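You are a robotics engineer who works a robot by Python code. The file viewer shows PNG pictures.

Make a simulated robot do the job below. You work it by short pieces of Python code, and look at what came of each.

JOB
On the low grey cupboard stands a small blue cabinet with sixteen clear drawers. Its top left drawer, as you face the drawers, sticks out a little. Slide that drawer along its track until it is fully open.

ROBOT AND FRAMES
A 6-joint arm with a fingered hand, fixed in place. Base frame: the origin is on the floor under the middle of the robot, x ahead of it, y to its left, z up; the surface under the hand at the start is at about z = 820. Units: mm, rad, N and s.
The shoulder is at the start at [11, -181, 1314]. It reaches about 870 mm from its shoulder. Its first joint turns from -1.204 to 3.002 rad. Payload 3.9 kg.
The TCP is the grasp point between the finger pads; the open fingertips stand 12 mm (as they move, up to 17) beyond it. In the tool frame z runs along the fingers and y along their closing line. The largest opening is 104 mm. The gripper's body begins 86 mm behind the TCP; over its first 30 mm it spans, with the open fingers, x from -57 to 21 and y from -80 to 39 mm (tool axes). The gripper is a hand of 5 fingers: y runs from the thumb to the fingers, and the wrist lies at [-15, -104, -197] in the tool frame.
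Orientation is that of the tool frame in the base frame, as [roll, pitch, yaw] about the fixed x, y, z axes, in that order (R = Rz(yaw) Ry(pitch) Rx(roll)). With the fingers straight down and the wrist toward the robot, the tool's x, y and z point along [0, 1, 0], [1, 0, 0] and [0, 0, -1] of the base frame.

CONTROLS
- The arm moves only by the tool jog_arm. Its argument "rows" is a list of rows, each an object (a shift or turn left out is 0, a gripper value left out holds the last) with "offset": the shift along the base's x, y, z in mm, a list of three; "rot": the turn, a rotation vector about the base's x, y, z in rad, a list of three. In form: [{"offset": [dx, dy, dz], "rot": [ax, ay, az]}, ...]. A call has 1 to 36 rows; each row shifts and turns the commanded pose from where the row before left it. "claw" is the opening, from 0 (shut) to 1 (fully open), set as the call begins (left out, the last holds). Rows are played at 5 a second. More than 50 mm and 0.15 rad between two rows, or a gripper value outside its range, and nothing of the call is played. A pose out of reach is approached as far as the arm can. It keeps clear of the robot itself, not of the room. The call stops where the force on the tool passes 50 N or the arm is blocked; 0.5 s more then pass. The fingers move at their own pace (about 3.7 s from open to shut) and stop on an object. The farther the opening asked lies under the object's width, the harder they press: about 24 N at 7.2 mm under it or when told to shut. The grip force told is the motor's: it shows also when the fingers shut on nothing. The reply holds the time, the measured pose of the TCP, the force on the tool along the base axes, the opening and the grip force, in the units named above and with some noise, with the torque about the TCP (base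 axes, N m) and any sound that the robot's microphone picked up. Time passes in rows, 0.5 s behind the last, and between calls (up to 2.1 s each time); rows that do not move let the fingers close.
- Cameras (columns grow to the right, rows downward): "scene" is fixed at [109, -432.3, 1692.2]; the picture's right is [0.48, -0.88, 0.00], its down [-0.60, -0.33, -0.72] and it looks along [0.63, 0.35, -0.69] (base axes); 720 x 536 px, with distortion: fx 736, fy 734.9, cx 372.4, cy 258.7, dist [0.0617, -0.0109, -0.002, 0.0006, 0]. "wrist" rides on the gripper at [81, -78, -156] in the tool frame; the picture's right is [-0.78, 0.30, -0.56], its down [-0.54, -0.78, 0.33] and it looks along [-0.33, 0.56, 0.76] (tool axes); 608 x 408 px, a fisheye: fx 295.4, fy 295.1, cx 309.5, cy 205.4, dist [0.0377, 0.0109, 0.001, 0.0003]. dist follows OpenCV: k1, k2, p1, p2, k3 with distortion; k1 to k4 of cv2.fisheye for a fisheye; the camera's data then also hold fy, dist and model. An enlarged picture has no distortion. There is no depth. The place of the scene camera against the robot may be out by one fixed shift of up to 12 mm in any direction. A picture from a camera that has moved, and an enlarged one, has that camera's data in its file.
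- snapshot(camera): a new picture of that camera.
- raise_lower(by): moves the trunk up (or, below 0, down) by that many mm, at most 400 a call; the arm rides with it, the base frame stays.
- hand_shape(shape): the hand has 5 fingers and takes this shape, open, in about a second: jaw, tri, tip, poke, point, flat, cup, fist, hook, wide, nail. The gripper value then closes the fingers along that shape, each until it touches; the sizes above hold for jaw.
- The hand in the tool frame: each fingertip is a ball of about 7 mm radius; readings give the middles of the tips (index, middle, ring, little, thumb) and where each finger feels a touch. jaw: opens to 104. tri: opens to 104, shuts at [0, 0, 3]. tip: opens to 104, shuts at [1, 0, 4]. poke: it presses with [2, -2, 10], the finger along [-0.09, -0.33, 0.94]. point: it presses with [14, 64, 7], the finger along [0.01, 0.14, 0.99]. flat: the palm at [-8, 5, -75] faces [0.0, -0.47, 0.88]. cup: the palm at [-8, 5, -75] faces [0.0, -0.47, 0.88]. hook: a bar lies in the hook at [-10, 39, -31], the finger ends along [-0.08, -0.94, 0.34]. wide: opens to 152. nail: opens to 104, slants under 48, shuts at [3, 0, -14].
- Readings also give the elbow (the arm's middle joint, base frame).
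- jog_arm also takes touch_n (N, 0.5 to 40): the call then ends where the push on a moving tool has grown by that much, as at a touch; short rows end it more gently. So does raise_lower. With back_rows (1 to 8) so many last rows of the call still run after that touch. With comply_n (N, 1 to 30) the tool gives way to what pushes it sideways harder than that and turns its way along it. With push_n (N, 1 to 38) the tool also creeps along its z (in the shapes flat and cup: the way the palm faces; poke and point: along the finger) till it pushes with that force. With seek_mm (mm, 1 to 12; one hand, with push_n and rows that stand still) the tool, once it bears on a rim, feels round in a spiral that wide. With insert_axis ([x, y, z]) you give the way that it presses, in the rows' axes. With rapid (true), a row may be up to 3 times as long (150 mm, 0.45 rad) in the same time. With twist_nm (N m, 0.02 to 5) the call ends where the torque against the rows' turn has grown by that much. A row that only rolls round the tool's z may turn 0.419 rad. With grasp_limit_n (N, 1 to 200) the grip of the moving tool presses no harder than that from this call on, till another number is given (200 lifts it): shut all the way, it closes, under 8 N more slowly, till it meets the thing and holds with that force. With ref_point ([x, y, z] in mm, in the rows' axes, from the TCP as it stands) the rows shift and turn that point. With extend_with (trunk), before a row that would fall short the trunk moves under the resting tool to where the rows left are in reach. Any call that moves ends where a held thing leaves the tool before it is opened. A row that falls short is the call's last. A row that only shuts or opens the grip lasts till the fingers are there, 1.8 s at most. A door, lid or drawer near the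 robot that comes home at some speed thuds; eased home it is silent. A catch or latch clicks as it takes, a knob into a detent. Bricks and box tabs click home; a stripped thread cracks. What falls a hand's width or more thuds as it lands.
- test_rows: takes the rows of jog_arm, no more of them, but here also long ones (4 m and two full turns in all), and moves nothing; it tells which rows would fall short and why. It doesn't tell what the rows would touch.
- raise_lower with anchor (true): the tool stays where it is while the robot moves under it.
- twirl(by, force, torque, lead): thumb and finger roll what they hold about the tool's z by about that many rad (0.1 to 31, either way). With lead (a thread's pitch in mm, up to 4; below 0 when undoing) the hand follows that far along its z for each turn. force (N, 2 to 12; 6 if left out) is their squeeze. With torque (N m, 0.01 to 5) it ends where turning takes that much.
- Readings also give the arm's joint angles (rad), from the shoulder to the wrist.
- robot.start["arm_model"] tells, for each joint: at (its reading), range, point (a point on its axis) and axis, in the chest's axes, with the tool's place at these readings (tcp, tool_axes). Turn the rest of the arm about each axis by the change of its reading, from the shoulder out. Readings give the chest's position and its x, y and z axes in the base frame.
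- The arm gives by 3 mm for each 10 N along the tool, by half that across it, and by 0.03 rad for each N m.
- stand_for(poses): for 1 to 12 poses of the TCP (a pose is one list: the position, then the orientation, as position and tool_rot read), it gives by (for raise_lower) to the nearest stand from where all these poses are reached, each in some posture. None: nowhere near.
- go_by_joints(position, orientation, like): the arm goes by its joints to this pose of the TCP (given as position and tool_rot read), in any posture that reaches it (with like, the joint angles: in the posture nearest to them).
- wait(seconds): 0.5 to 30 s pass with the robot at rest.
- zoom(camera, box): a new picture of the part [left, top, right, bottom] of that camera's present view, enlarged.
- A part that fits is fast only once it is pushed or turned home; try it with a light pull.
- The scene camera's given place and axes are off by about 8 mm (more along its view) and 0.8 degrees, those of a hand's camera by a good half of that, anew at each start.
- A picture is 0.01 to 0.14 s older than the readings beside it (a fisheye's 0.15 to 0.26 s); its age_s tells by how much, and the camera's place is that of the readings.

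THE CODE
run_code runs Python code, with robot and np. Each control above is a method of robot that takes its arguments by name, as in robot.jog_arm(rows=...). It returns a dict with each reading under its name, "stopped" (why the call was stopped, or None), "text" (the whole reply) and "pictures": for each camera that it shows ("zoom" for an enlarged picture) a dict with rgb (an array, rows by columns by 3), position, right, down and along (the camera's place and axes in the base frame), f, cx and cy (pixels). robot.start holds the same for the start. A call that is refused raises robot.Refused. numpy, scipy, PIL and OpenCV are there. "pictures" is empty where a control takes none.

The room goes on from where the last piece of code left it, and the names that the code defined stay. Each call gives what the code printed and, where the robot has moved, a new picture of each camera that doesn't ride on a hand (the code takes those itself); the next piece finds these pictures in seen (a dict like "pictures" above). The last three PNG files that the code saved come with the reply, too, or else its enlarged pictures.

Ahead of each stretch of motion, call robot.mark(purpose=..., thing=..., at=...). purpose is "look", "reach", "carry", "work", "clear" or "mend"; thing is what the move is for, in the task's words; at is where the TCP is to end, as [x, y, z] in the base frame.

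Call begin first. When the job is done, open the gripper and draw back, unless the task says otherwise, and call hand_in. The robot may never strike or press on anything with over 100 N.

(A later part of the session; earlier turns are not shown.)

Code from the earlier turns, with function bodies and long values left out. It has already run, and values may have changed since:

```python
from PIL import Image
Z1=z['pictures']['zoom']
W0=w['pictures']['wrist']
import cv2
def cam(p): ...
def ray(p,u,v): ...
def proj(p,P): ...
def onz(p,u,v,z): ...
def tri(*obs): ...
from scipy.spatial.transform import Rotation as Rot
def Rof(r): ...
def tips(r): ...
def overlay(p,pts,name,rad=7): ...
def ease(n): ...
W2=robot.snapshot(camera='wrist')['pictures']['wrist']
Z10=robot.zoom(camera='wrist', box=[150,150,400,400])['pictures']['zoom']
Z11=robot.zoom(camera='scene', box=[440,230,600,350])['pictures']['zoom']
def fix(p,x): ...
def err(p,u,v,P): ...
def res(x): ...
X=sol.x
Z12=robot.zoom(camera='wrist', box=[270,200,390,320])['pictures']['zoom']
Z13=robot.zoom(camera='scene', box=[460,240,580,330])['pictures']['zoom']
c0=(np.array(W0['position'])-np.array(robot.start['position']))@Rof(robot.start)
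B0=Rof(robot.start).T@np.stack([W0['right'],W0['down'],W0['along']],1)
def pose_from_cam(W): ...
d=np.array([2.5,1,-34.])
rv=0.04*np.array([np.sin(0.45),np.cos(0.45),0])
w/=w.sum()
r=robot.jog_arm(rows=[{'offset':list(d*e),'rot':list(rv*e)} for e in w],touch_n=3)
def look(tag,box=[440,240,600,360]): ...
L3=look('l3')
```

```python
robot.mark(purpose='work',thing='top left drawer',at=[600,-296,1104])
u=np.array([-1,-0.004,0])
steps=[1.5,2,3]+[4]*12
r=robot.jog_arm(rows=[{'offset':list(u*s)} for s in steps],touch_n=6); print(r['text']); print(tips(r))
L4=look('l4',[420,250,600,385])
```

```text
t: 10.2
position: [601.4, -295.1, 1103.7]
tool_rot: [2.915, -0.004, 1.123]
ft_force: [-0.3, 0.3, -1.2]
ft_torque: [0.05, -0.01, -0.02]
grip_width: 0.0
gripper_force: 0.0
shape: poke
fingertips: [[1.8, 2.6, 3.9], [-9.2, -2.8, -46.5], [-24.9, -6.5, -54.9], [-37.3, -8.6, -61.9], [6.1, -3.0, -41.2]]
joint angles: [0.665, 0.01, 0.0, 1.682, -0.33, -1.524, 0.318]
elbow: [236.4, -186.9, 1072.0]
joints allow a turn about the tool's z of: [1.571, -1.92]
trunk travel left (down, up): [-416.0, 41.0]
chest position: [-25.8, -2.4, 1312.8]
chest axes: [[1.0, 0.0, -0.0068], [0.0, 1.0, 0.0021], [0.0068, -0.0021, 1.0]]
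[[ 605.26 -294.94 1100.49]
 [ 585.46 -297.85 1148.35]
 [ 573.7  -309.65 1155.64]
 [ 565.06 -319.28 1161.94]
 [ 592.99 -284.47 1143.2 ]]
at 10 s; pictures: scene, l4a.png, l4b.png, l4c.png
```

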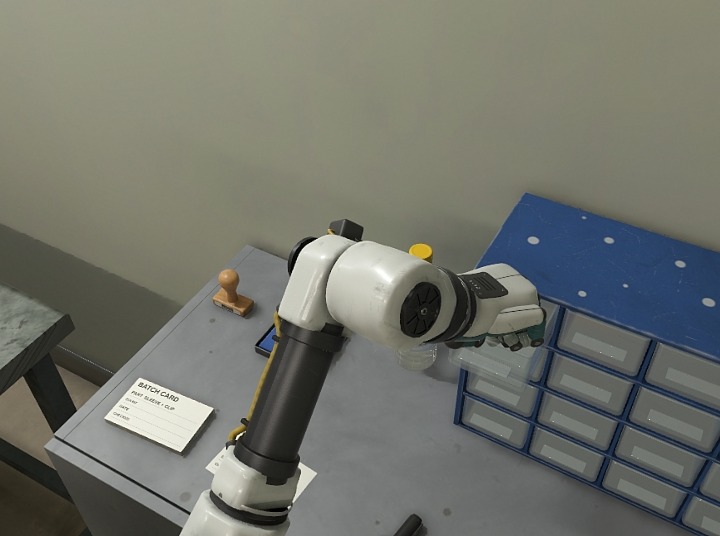

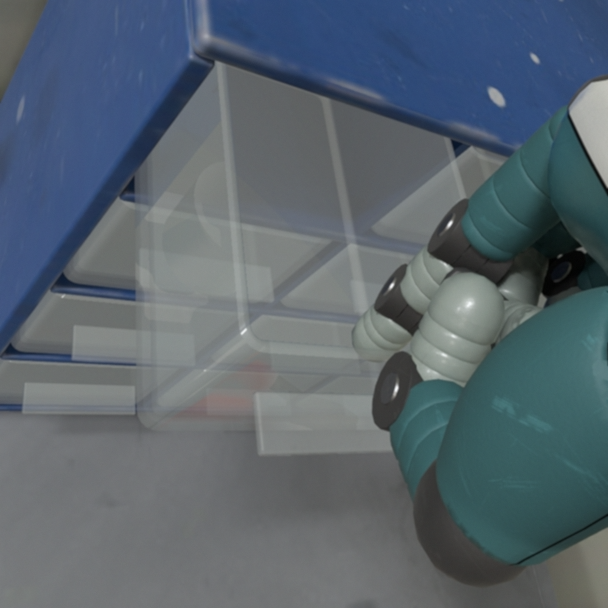

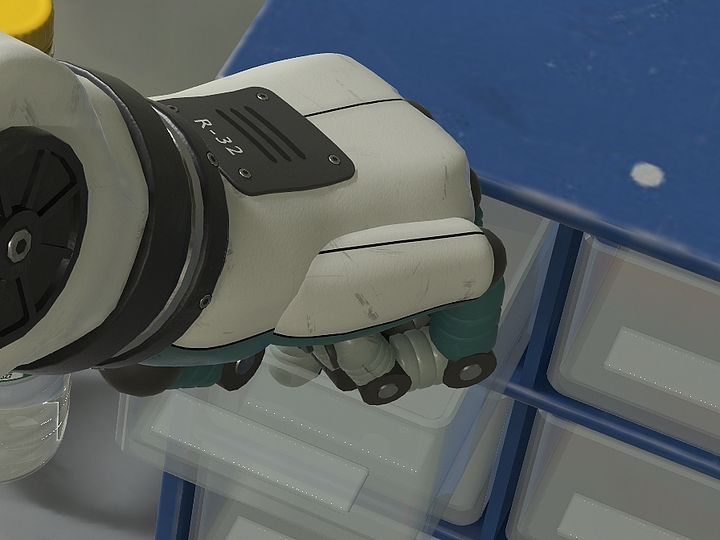

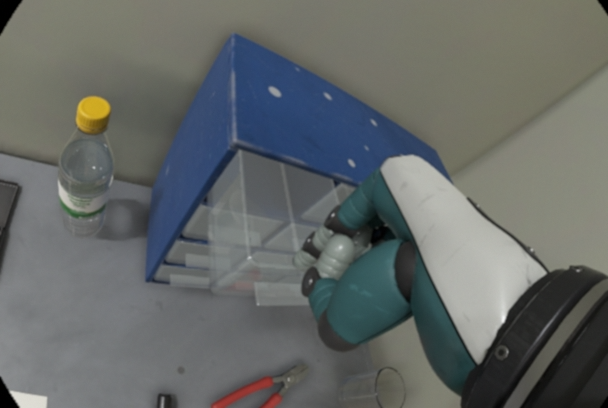

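```python
print('tab',onz(fix(L4[0],X),256,393,1087.2),onz(fix(L3[0],X),254,410,1087.2))
robot.mark(purpose='work',thing='top left drawer',at=[568,-296,1104])
r=robot.jog_arm(rows=[{'offset':list(u*3)} for s in range(11)],touch_n=3); print(r['text']); print(tips(r))
L5=look('l5',[400,270,600,420])
```

```text
tab [ 594.11 -265.7  1087.2 ] [ 642.03 -264.99 1087.2 ]
t: 12.9
position: [569.2, -295.4, 1104.4]
tool_rot: [2.916, -0.002, 1.123]
ft_force: [0.3, -0.5, 1.0]
ft_torque: [0.0, -0.01, -0.01]
grip_width: 0.0
gripper_force: 0.0
shape: poke
fingertips: [[1.5, 0.5, 2.7], [-9.2, -2.8, -46.5], [-24.9, -6.5, -54.9], [-37.3, -8.6, -61.9], [6.1, -3.0, -41.2]]
touch: [[-0.1, -4.0, 1.8], -, -, -, -]
joint angles: [0.595, 0.012, 0.0, 1.822, -0.328, -1.59, 0.297]
elbow: [220.6, -186.4, 1054.0]
joints allow a turn about the tool's z of: [1.396, -1.92]
trunk travel left (down, up): [-416.0, 41.0]
chest position: [-26.0, -2.4, 1312.8]
chest axes: [[1.0, 0.0, -0.0067], [0.0, 1.0, 0.0021], [0.0067, -0.0021, 1.0]]
[[ 570.84 -294.52 1101.88]
 [ 553.34 -298.09 1149.08]
 [ 541.59 -309.88 1156.41]
 [ 532.96 -319.5  1162.73]
 [ 560.86 -284.72 1143.9 ]]
at 13 s; pictures: scene, l5a.png, l5b.png, l5c.png
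```

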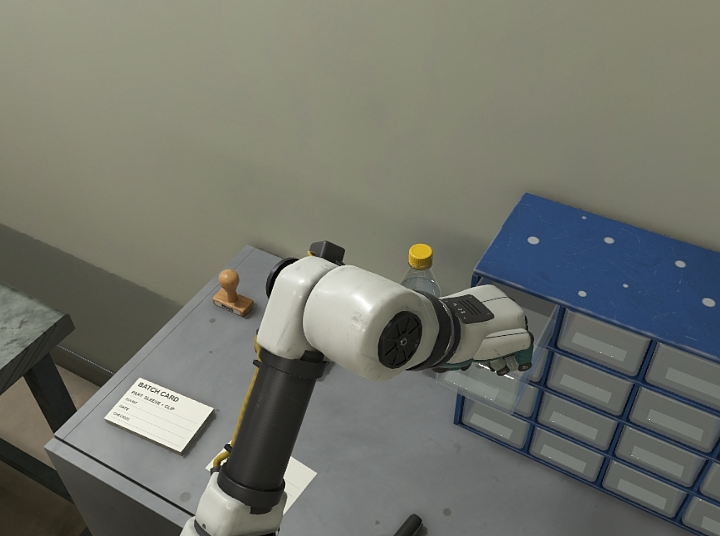

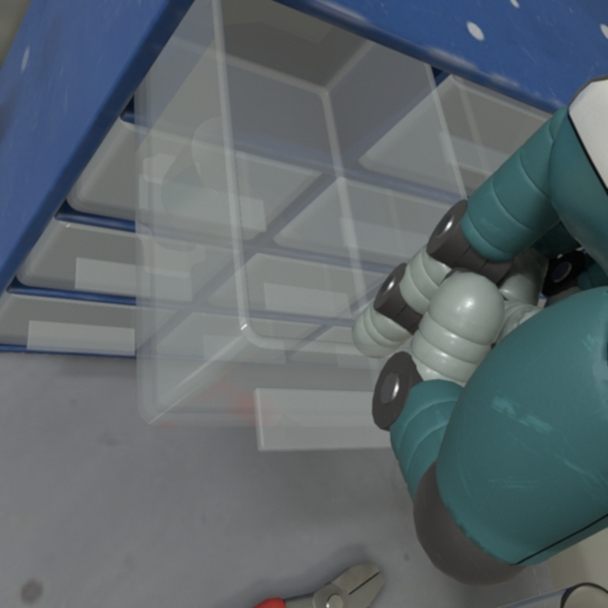

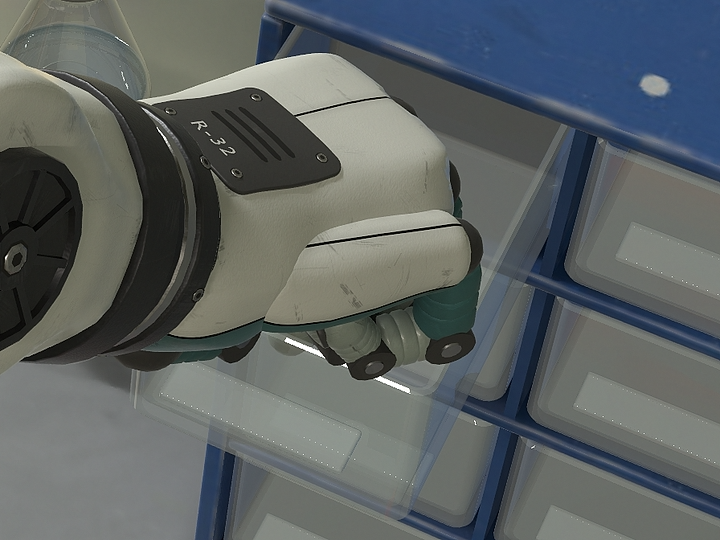

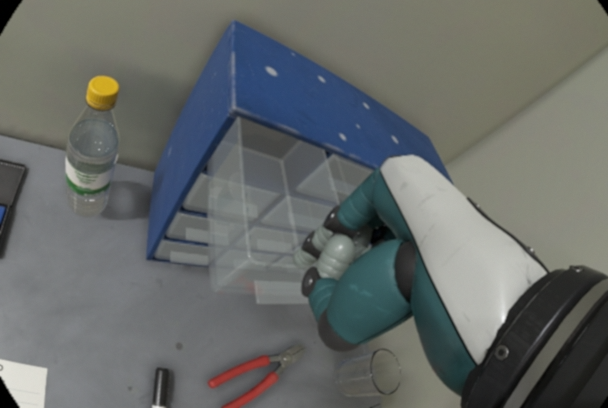

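```python
def ony(p,u_,v,y):
    o,d=ray(p,u_,v); return o+d*(y-o[1])/d[1]
A=fix(L5[0],X)
print('tab',onz(A,256,389,1087.2))
print('back bottom right',ony(A,326,93,-336),'back top right',ony(A,372,45,-336),'floor edge',ony(A,360,290,-336))
Z14=robot.zoom(camera='wrist', box=[200,95,350,245])['pictures']['zoom']
Image.fromarray(Z14['rgb']).save('z14.png')
```

```text
tab [ 561.87 -266.24 1087.2 ]
back bottom right [ 709.15 -336.   1051.29] back top right [ 709.02 -336.   1085.15] floor edge [ 614.24 -336.   1050.83]
at 13 s; pictures: z14.png
```

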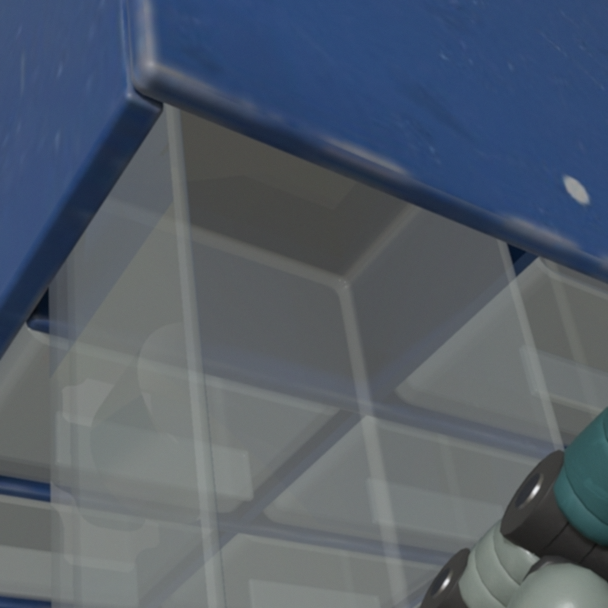

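```python
robot.mark(purpose='work',thing='top left drawer',at=[551,-296,1104])
r=robot.jog_arm(rows=[{'offset':list(u*1.8)} for s in range(10)],touch_n=3); print(r['text']); print(tips(r))
L6=look('l6',[400,270,600,420])
```

```text
t: 15.6
position: [554.4, -295.1, 1105.3]
tool_rot: [2.915, -0.002, 1.12]
ft_force: [1.5, 1.5, 0.2]
ft_torque: [0.01, 0.01, 0.03]
grip_width: 0.0
gripper_force: 0.1
shape: poke
fingertips: [[2.0, 1.6, 4.4], [-9.2, -2.8, -46.5], [-24.9, -6.5, -54.9], [-37.3, -8.6, -61.9], [6.1, -3.0, -41.2]]
touch: [[0.2, -1.8, 2.0], -, -, -, -]
joint angles: [0.565, 0.016, 0.0, 1.883, -0.325, -1.62, 0.288]
elbow: [210.5, -186.5, 1045.7]
joints allow a turn about the tool's z of: [1.396, -1.745]
trunk travel left (down, up): [-416.0, 41.0]
chest position: [-25.5, -2.2, 1312.8]
chest axes: [[1.0, 0.0, -0.007], [0.0, 1.0, 0.002], [0.007, -0.002, 1.0]]
stopped in row 10: the force on the tool changed by as much as was asked; the commanded pose now lies on the row's line, as far along as the tool got
[[ 557.57 -294.4  1101.38]
 [ 538.49 -297.72 1149.96]
 [ 526.7  -309.47 1157.29]
 [ 518.04 -319.07 1163.61]
 [ 546.06 -284.37 1144.78]]
at 16 s; pictures: scene, l6a.png, l6b.png, l6c.png
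```

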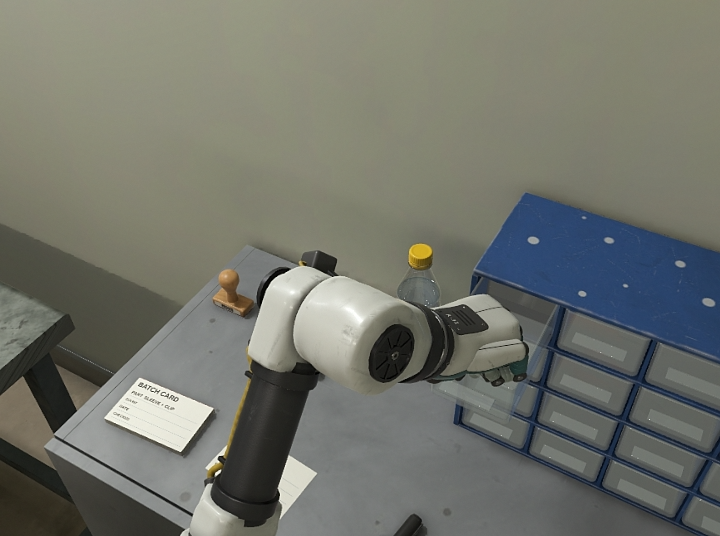

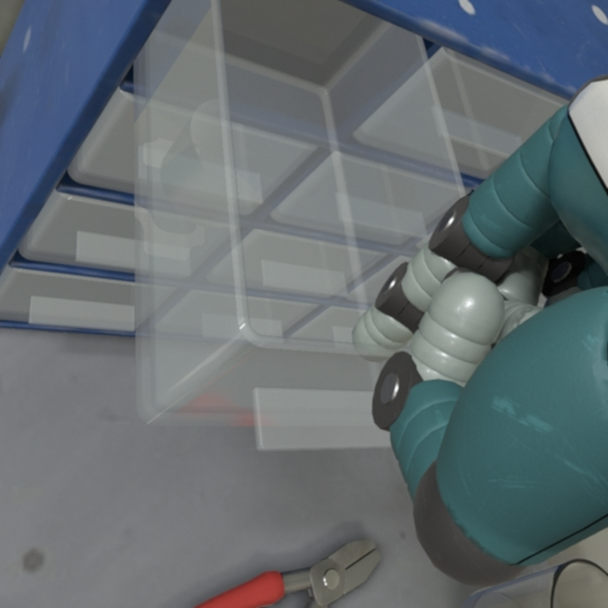

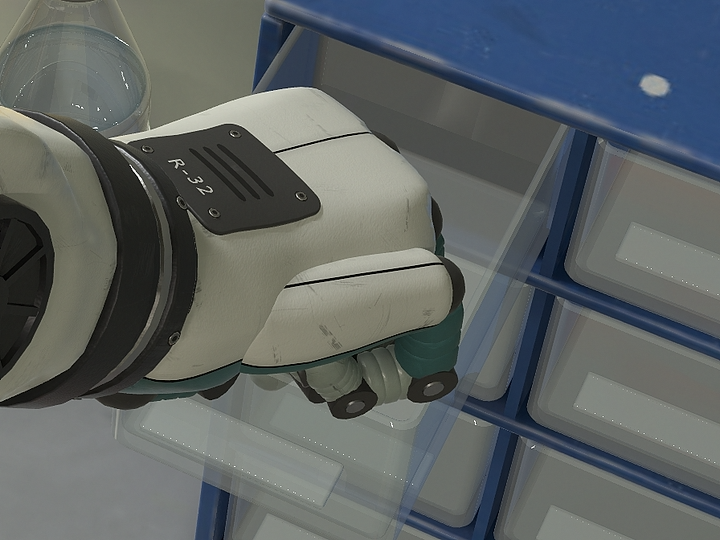

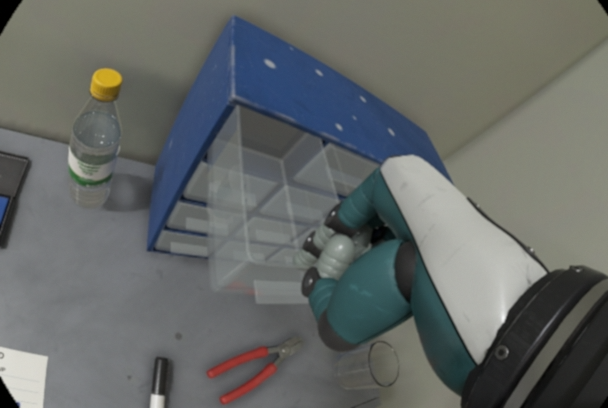

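```python
robot.mark(purpose='work',thing='top left drawer',at=[550,-295,1105])
r=robot.jog_arm(rows=[{'offset':list(u*0.8)} for s in range(6)]+[{'offset':[0,0,0]}]*2,touch_n=4); print(r['text']); print(tips(r))
L7=look('l7',[400,270,600,420])
def shift(a,b,box):
    l,t,rr,bb=box
    ga=cv2.cvtColor(a['rgb'],cv2.COLOR_RGB2GRAY); gb=cv2.cvtColor(b['rgb'],cv2.COLOR_RGB2GRAY)
    m=cv2.matchTemplate(gb[t-20:bb+20,l-20:rr+20],ga[t:bb,l:rr],cv2.TM_CCOEFF_NORMED)
    _,v,_,loc=cv2.minMaxLoc(m); return (loc[0]-20,loc[1]-20,round(v,2))
print('tab',shift(L6[1],L7[1],[290,450,350,515]),'dot',shift(L6[1],L7[1],[630,65,680,105]))
```

```text
t: 17.1
position: [554.5, -295.5, 1105.2]
tool_rot: [2.916, -0.002, 1.123]
ft_force: [6.4, 1.3, 0.1]
ft_torque: [0.02, 0.02, -0.01]
grip_width: 0.0
gripper_force: 0.0
shape: poke
fingertips: [[2.5, 1.4, 2.1], [-9.2, -2.8, -46.5], [-24.9, -6.5, -54.9], [-37.3, -8.6, -61.9], [6.1, -3.0, -41.2]]
touch: [[-0.6, -2.5, 1.7], -, -, -, -]
joint angles: [0.564, 0.017, 0.0, 1.888, -0.323, -1.621, 0.288]
elbow: [210.0, -187.0, 1046.5]
joints allow a turn about the tool's z of: [1.396, -1.745]
trunk travel left (down, up): [-416.0, 41.0]
chest position: [-25.4, -2.3, 1313.4]
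chest axes: [[1.0, 0.0, -0.0079], [0.0, 1.0, 0.002], [0.0079, -0.002, 1.0]]
stopped in row 5: the force on the tool changed by as much as was asked; the commanded pose now lies on the row's line, as far along as the tool got
[[ 557.24 -294.04 1103.47]
 [ 538.64 -298.19 1149.88]
 [ 526.89 -309.98 1157.21]
 [ 518.26 -319.6  1163.53]
 [ 546.16 -284.82 1144.7 ]]
tab (0, 0, 1.0) dot (0, 0, 1.0)
at 17 s; pictures: scene, l7a.png, l7b.png, l7c.png
```

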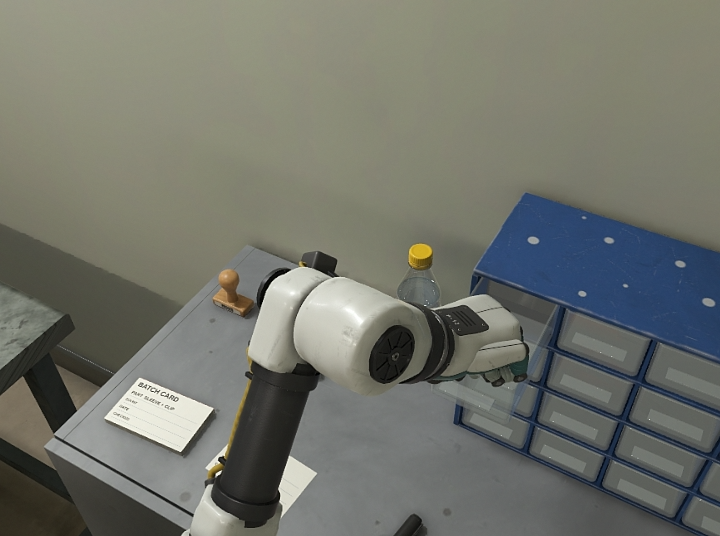

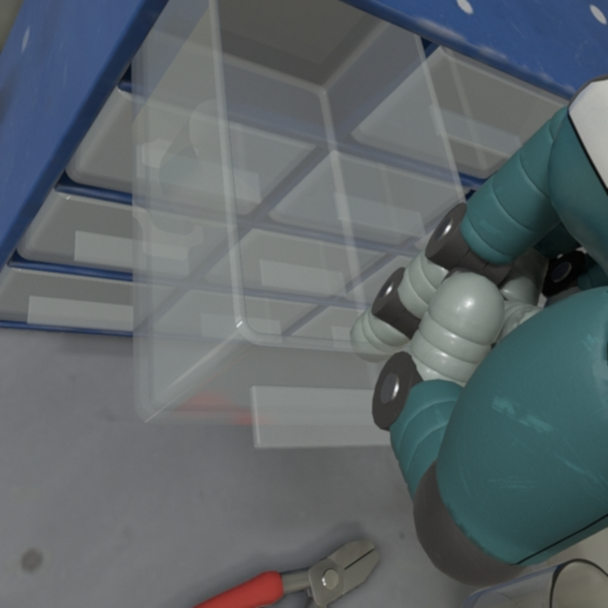

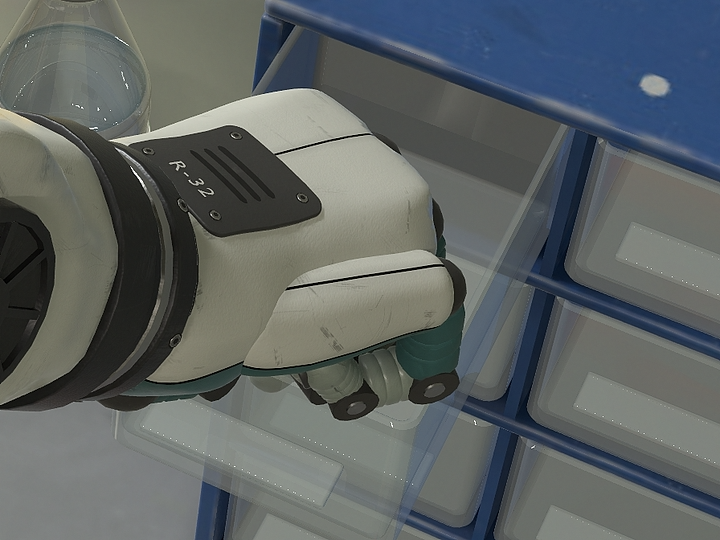

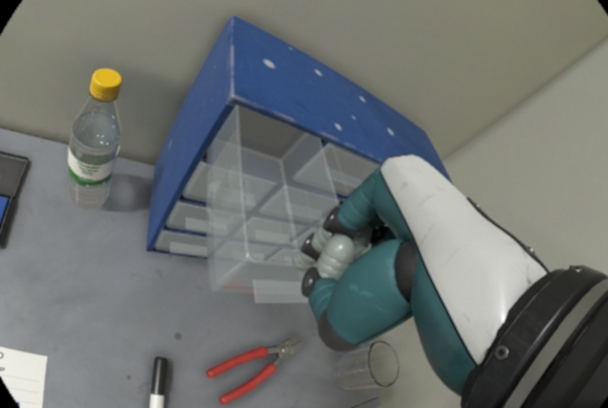

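```python
offs=[[2,0,1],[1.5,0,4],[1,0,9],[0,0,15],[0,8,20],[-2,17,18],[-3,22,13],[-2,17,7],[-1,7,2]]
goal=np.array(r['position'])+np.sum(offs,0)
robot.mark(purpose='clear',thing='top left drawer',at=list(goal))
r=robot.jog_arm(rows=[{'offset':o} for o in offs]); print(r['text'])
L8=look('l8',[400,270,600,420])
print('tab',shift(L7[1],L8[1],[290,450,350,515]),'dot',shift(L7[1],L8[1],[630,65,680,105]))
```

```text
t: 19.3
position: [550.0, -225.1, 1195.4]
tool_rot: [2.915, 0.0, 1.119]
ft_force: [-0.2, 0.6, 0.2]
ft_torque: [0.03, 0.02, 0.02]
grip_width: 0.0
gripper_force: 0.1
shape: poke
fingertips: [[1.8, 0.8, 3.7], [-9.2, -2.8, -46.5], [-24.9, -6.5, -54.9], [-37.3, -8.6, -61.9], [6.1, -3.0, -41.2]]
joint angles: [0.789, -0.244, 0.0, 1.862, -0.599, -1.777, 0.148]
elbow: [257.5, -101.4, 1106.6]
joints allow a turn about the tool's z of: [0.349, -1.222]
trunk travel left (down, up): [-416.0, 41.0]
chest position: [-26.6, -2.5, 1313.0]
chest axes: [[1.0, 0.0, -0.0067], [0.0001, 1.0, 0.0013], [0.0067, -0.0013, 1.0]]
tab (0, 0, 0.99) dot (0, 0, 1.0)
at 19 s; pictures: scene, l8a.png, l8b.png, l8c.png
```

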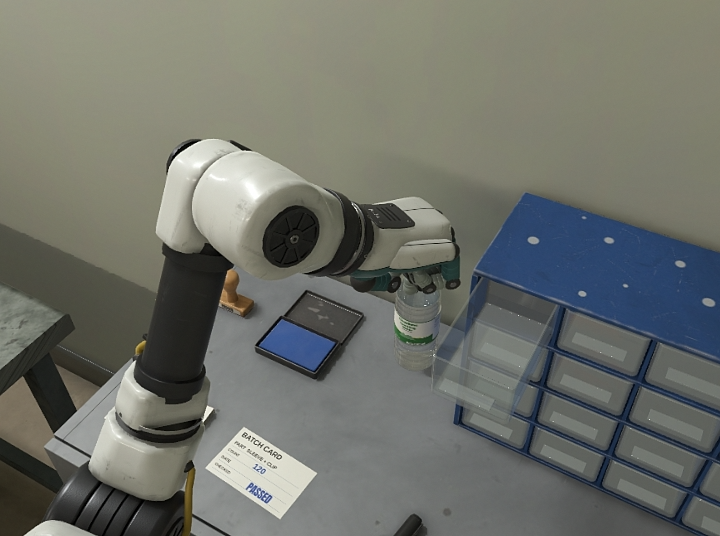

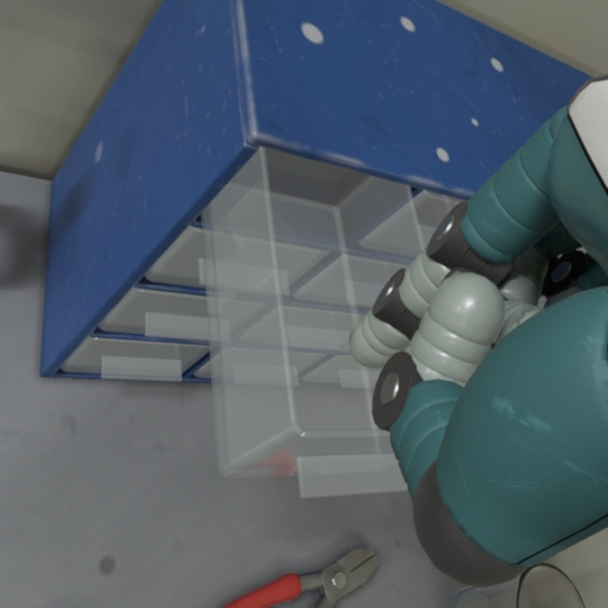

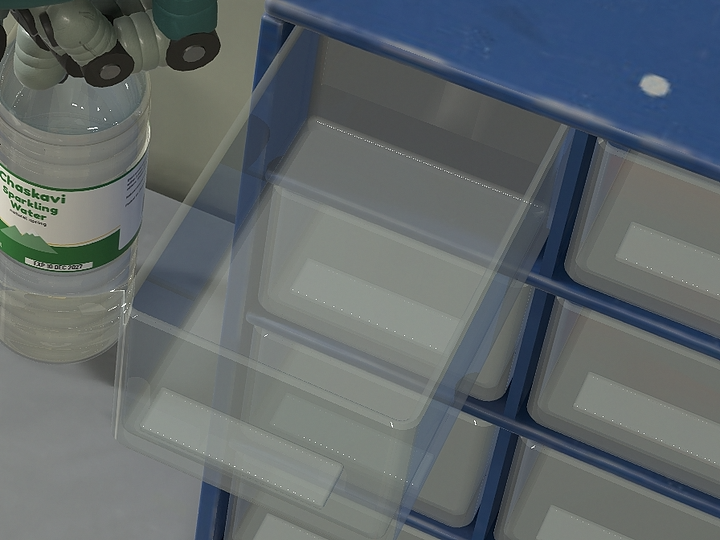

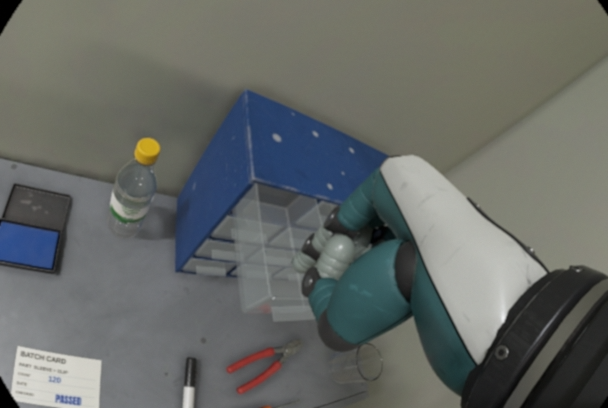

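```python
robot.mark(purpose='clear',thing='top left drawer',at=list(r['position']))
r=robot.hand_shape(shape='jaw'); print(r['text'])
b=robot.zoom(camera='scene', box=[400,270,600,420])['pictures']['zoom']
print('tab',shift(L7[1],b,[290,450,350,515]),'dot',shift(L7[1],b,[630,65,680,105]))
print('front',onz(fix(b,X),342,465,1088.4))
c=robot.zoom(camera='scene', box=[400,170,720,536])['pictures']['zoom']
print('cabinet vs start',shift(Z1,c,[600,120,680,210]))
Image.fromarray(c['rgb']).save('final.png')
```

```text
t: 20.2
position: [550.2, -225.3, 1195.0]
tool_rot: [2.917, 0.001, 1.123]
ft_force: [-0.4, 1.0, 0.5]
ft_torque: [0.01, 0.01, 0.02]
grip_width: 93.2
gripper_force: 0.1
shape: jaw
fingertips: [[4.5, 55.0, 4.4], [-10.5, 53.9, 3.7], [-28.2, 50.4, 2.6], [-42.2, 46.0, -14.3], [0.3, -56.2, 1.2]]
joint angles: [0.789, -0.244, 0.0, 1.862, -0.597, -1.778, 0.15]
elbow: [257.5, -101.4, 1106.6]
trunk travel left (down, up): [-416.0, 41.0]
chest position: [-26.6, -2.9, 1313.0]
chest axes: [[1.0, 0.0, -0.0068], [0.0, 1.0, 0.0016], [0.0068, -0.0016, 1.0]]
tab (0, 0, 0.99) dot (0, 0, 1.0)
front [ 547.71 -322.22 1088.4 ]
cabinet vs start (0, 0, 1.0)
at 20 s; pictures: scene, final.png
```

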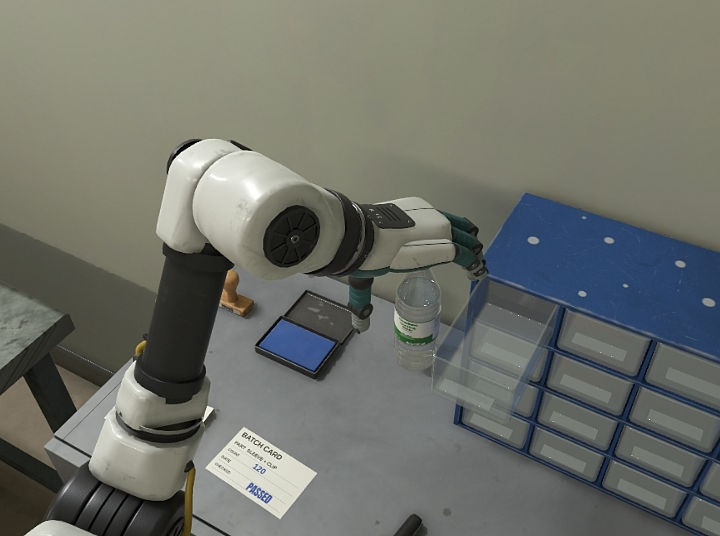

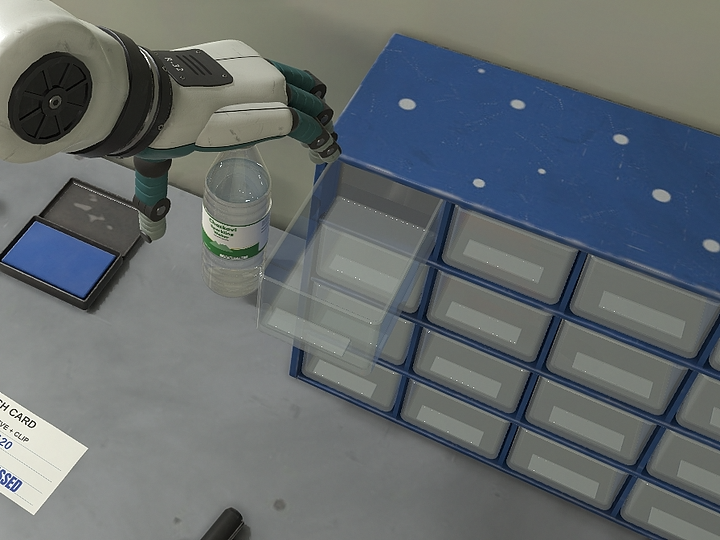

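Request:
hand_in()

```text
Handed in.
```

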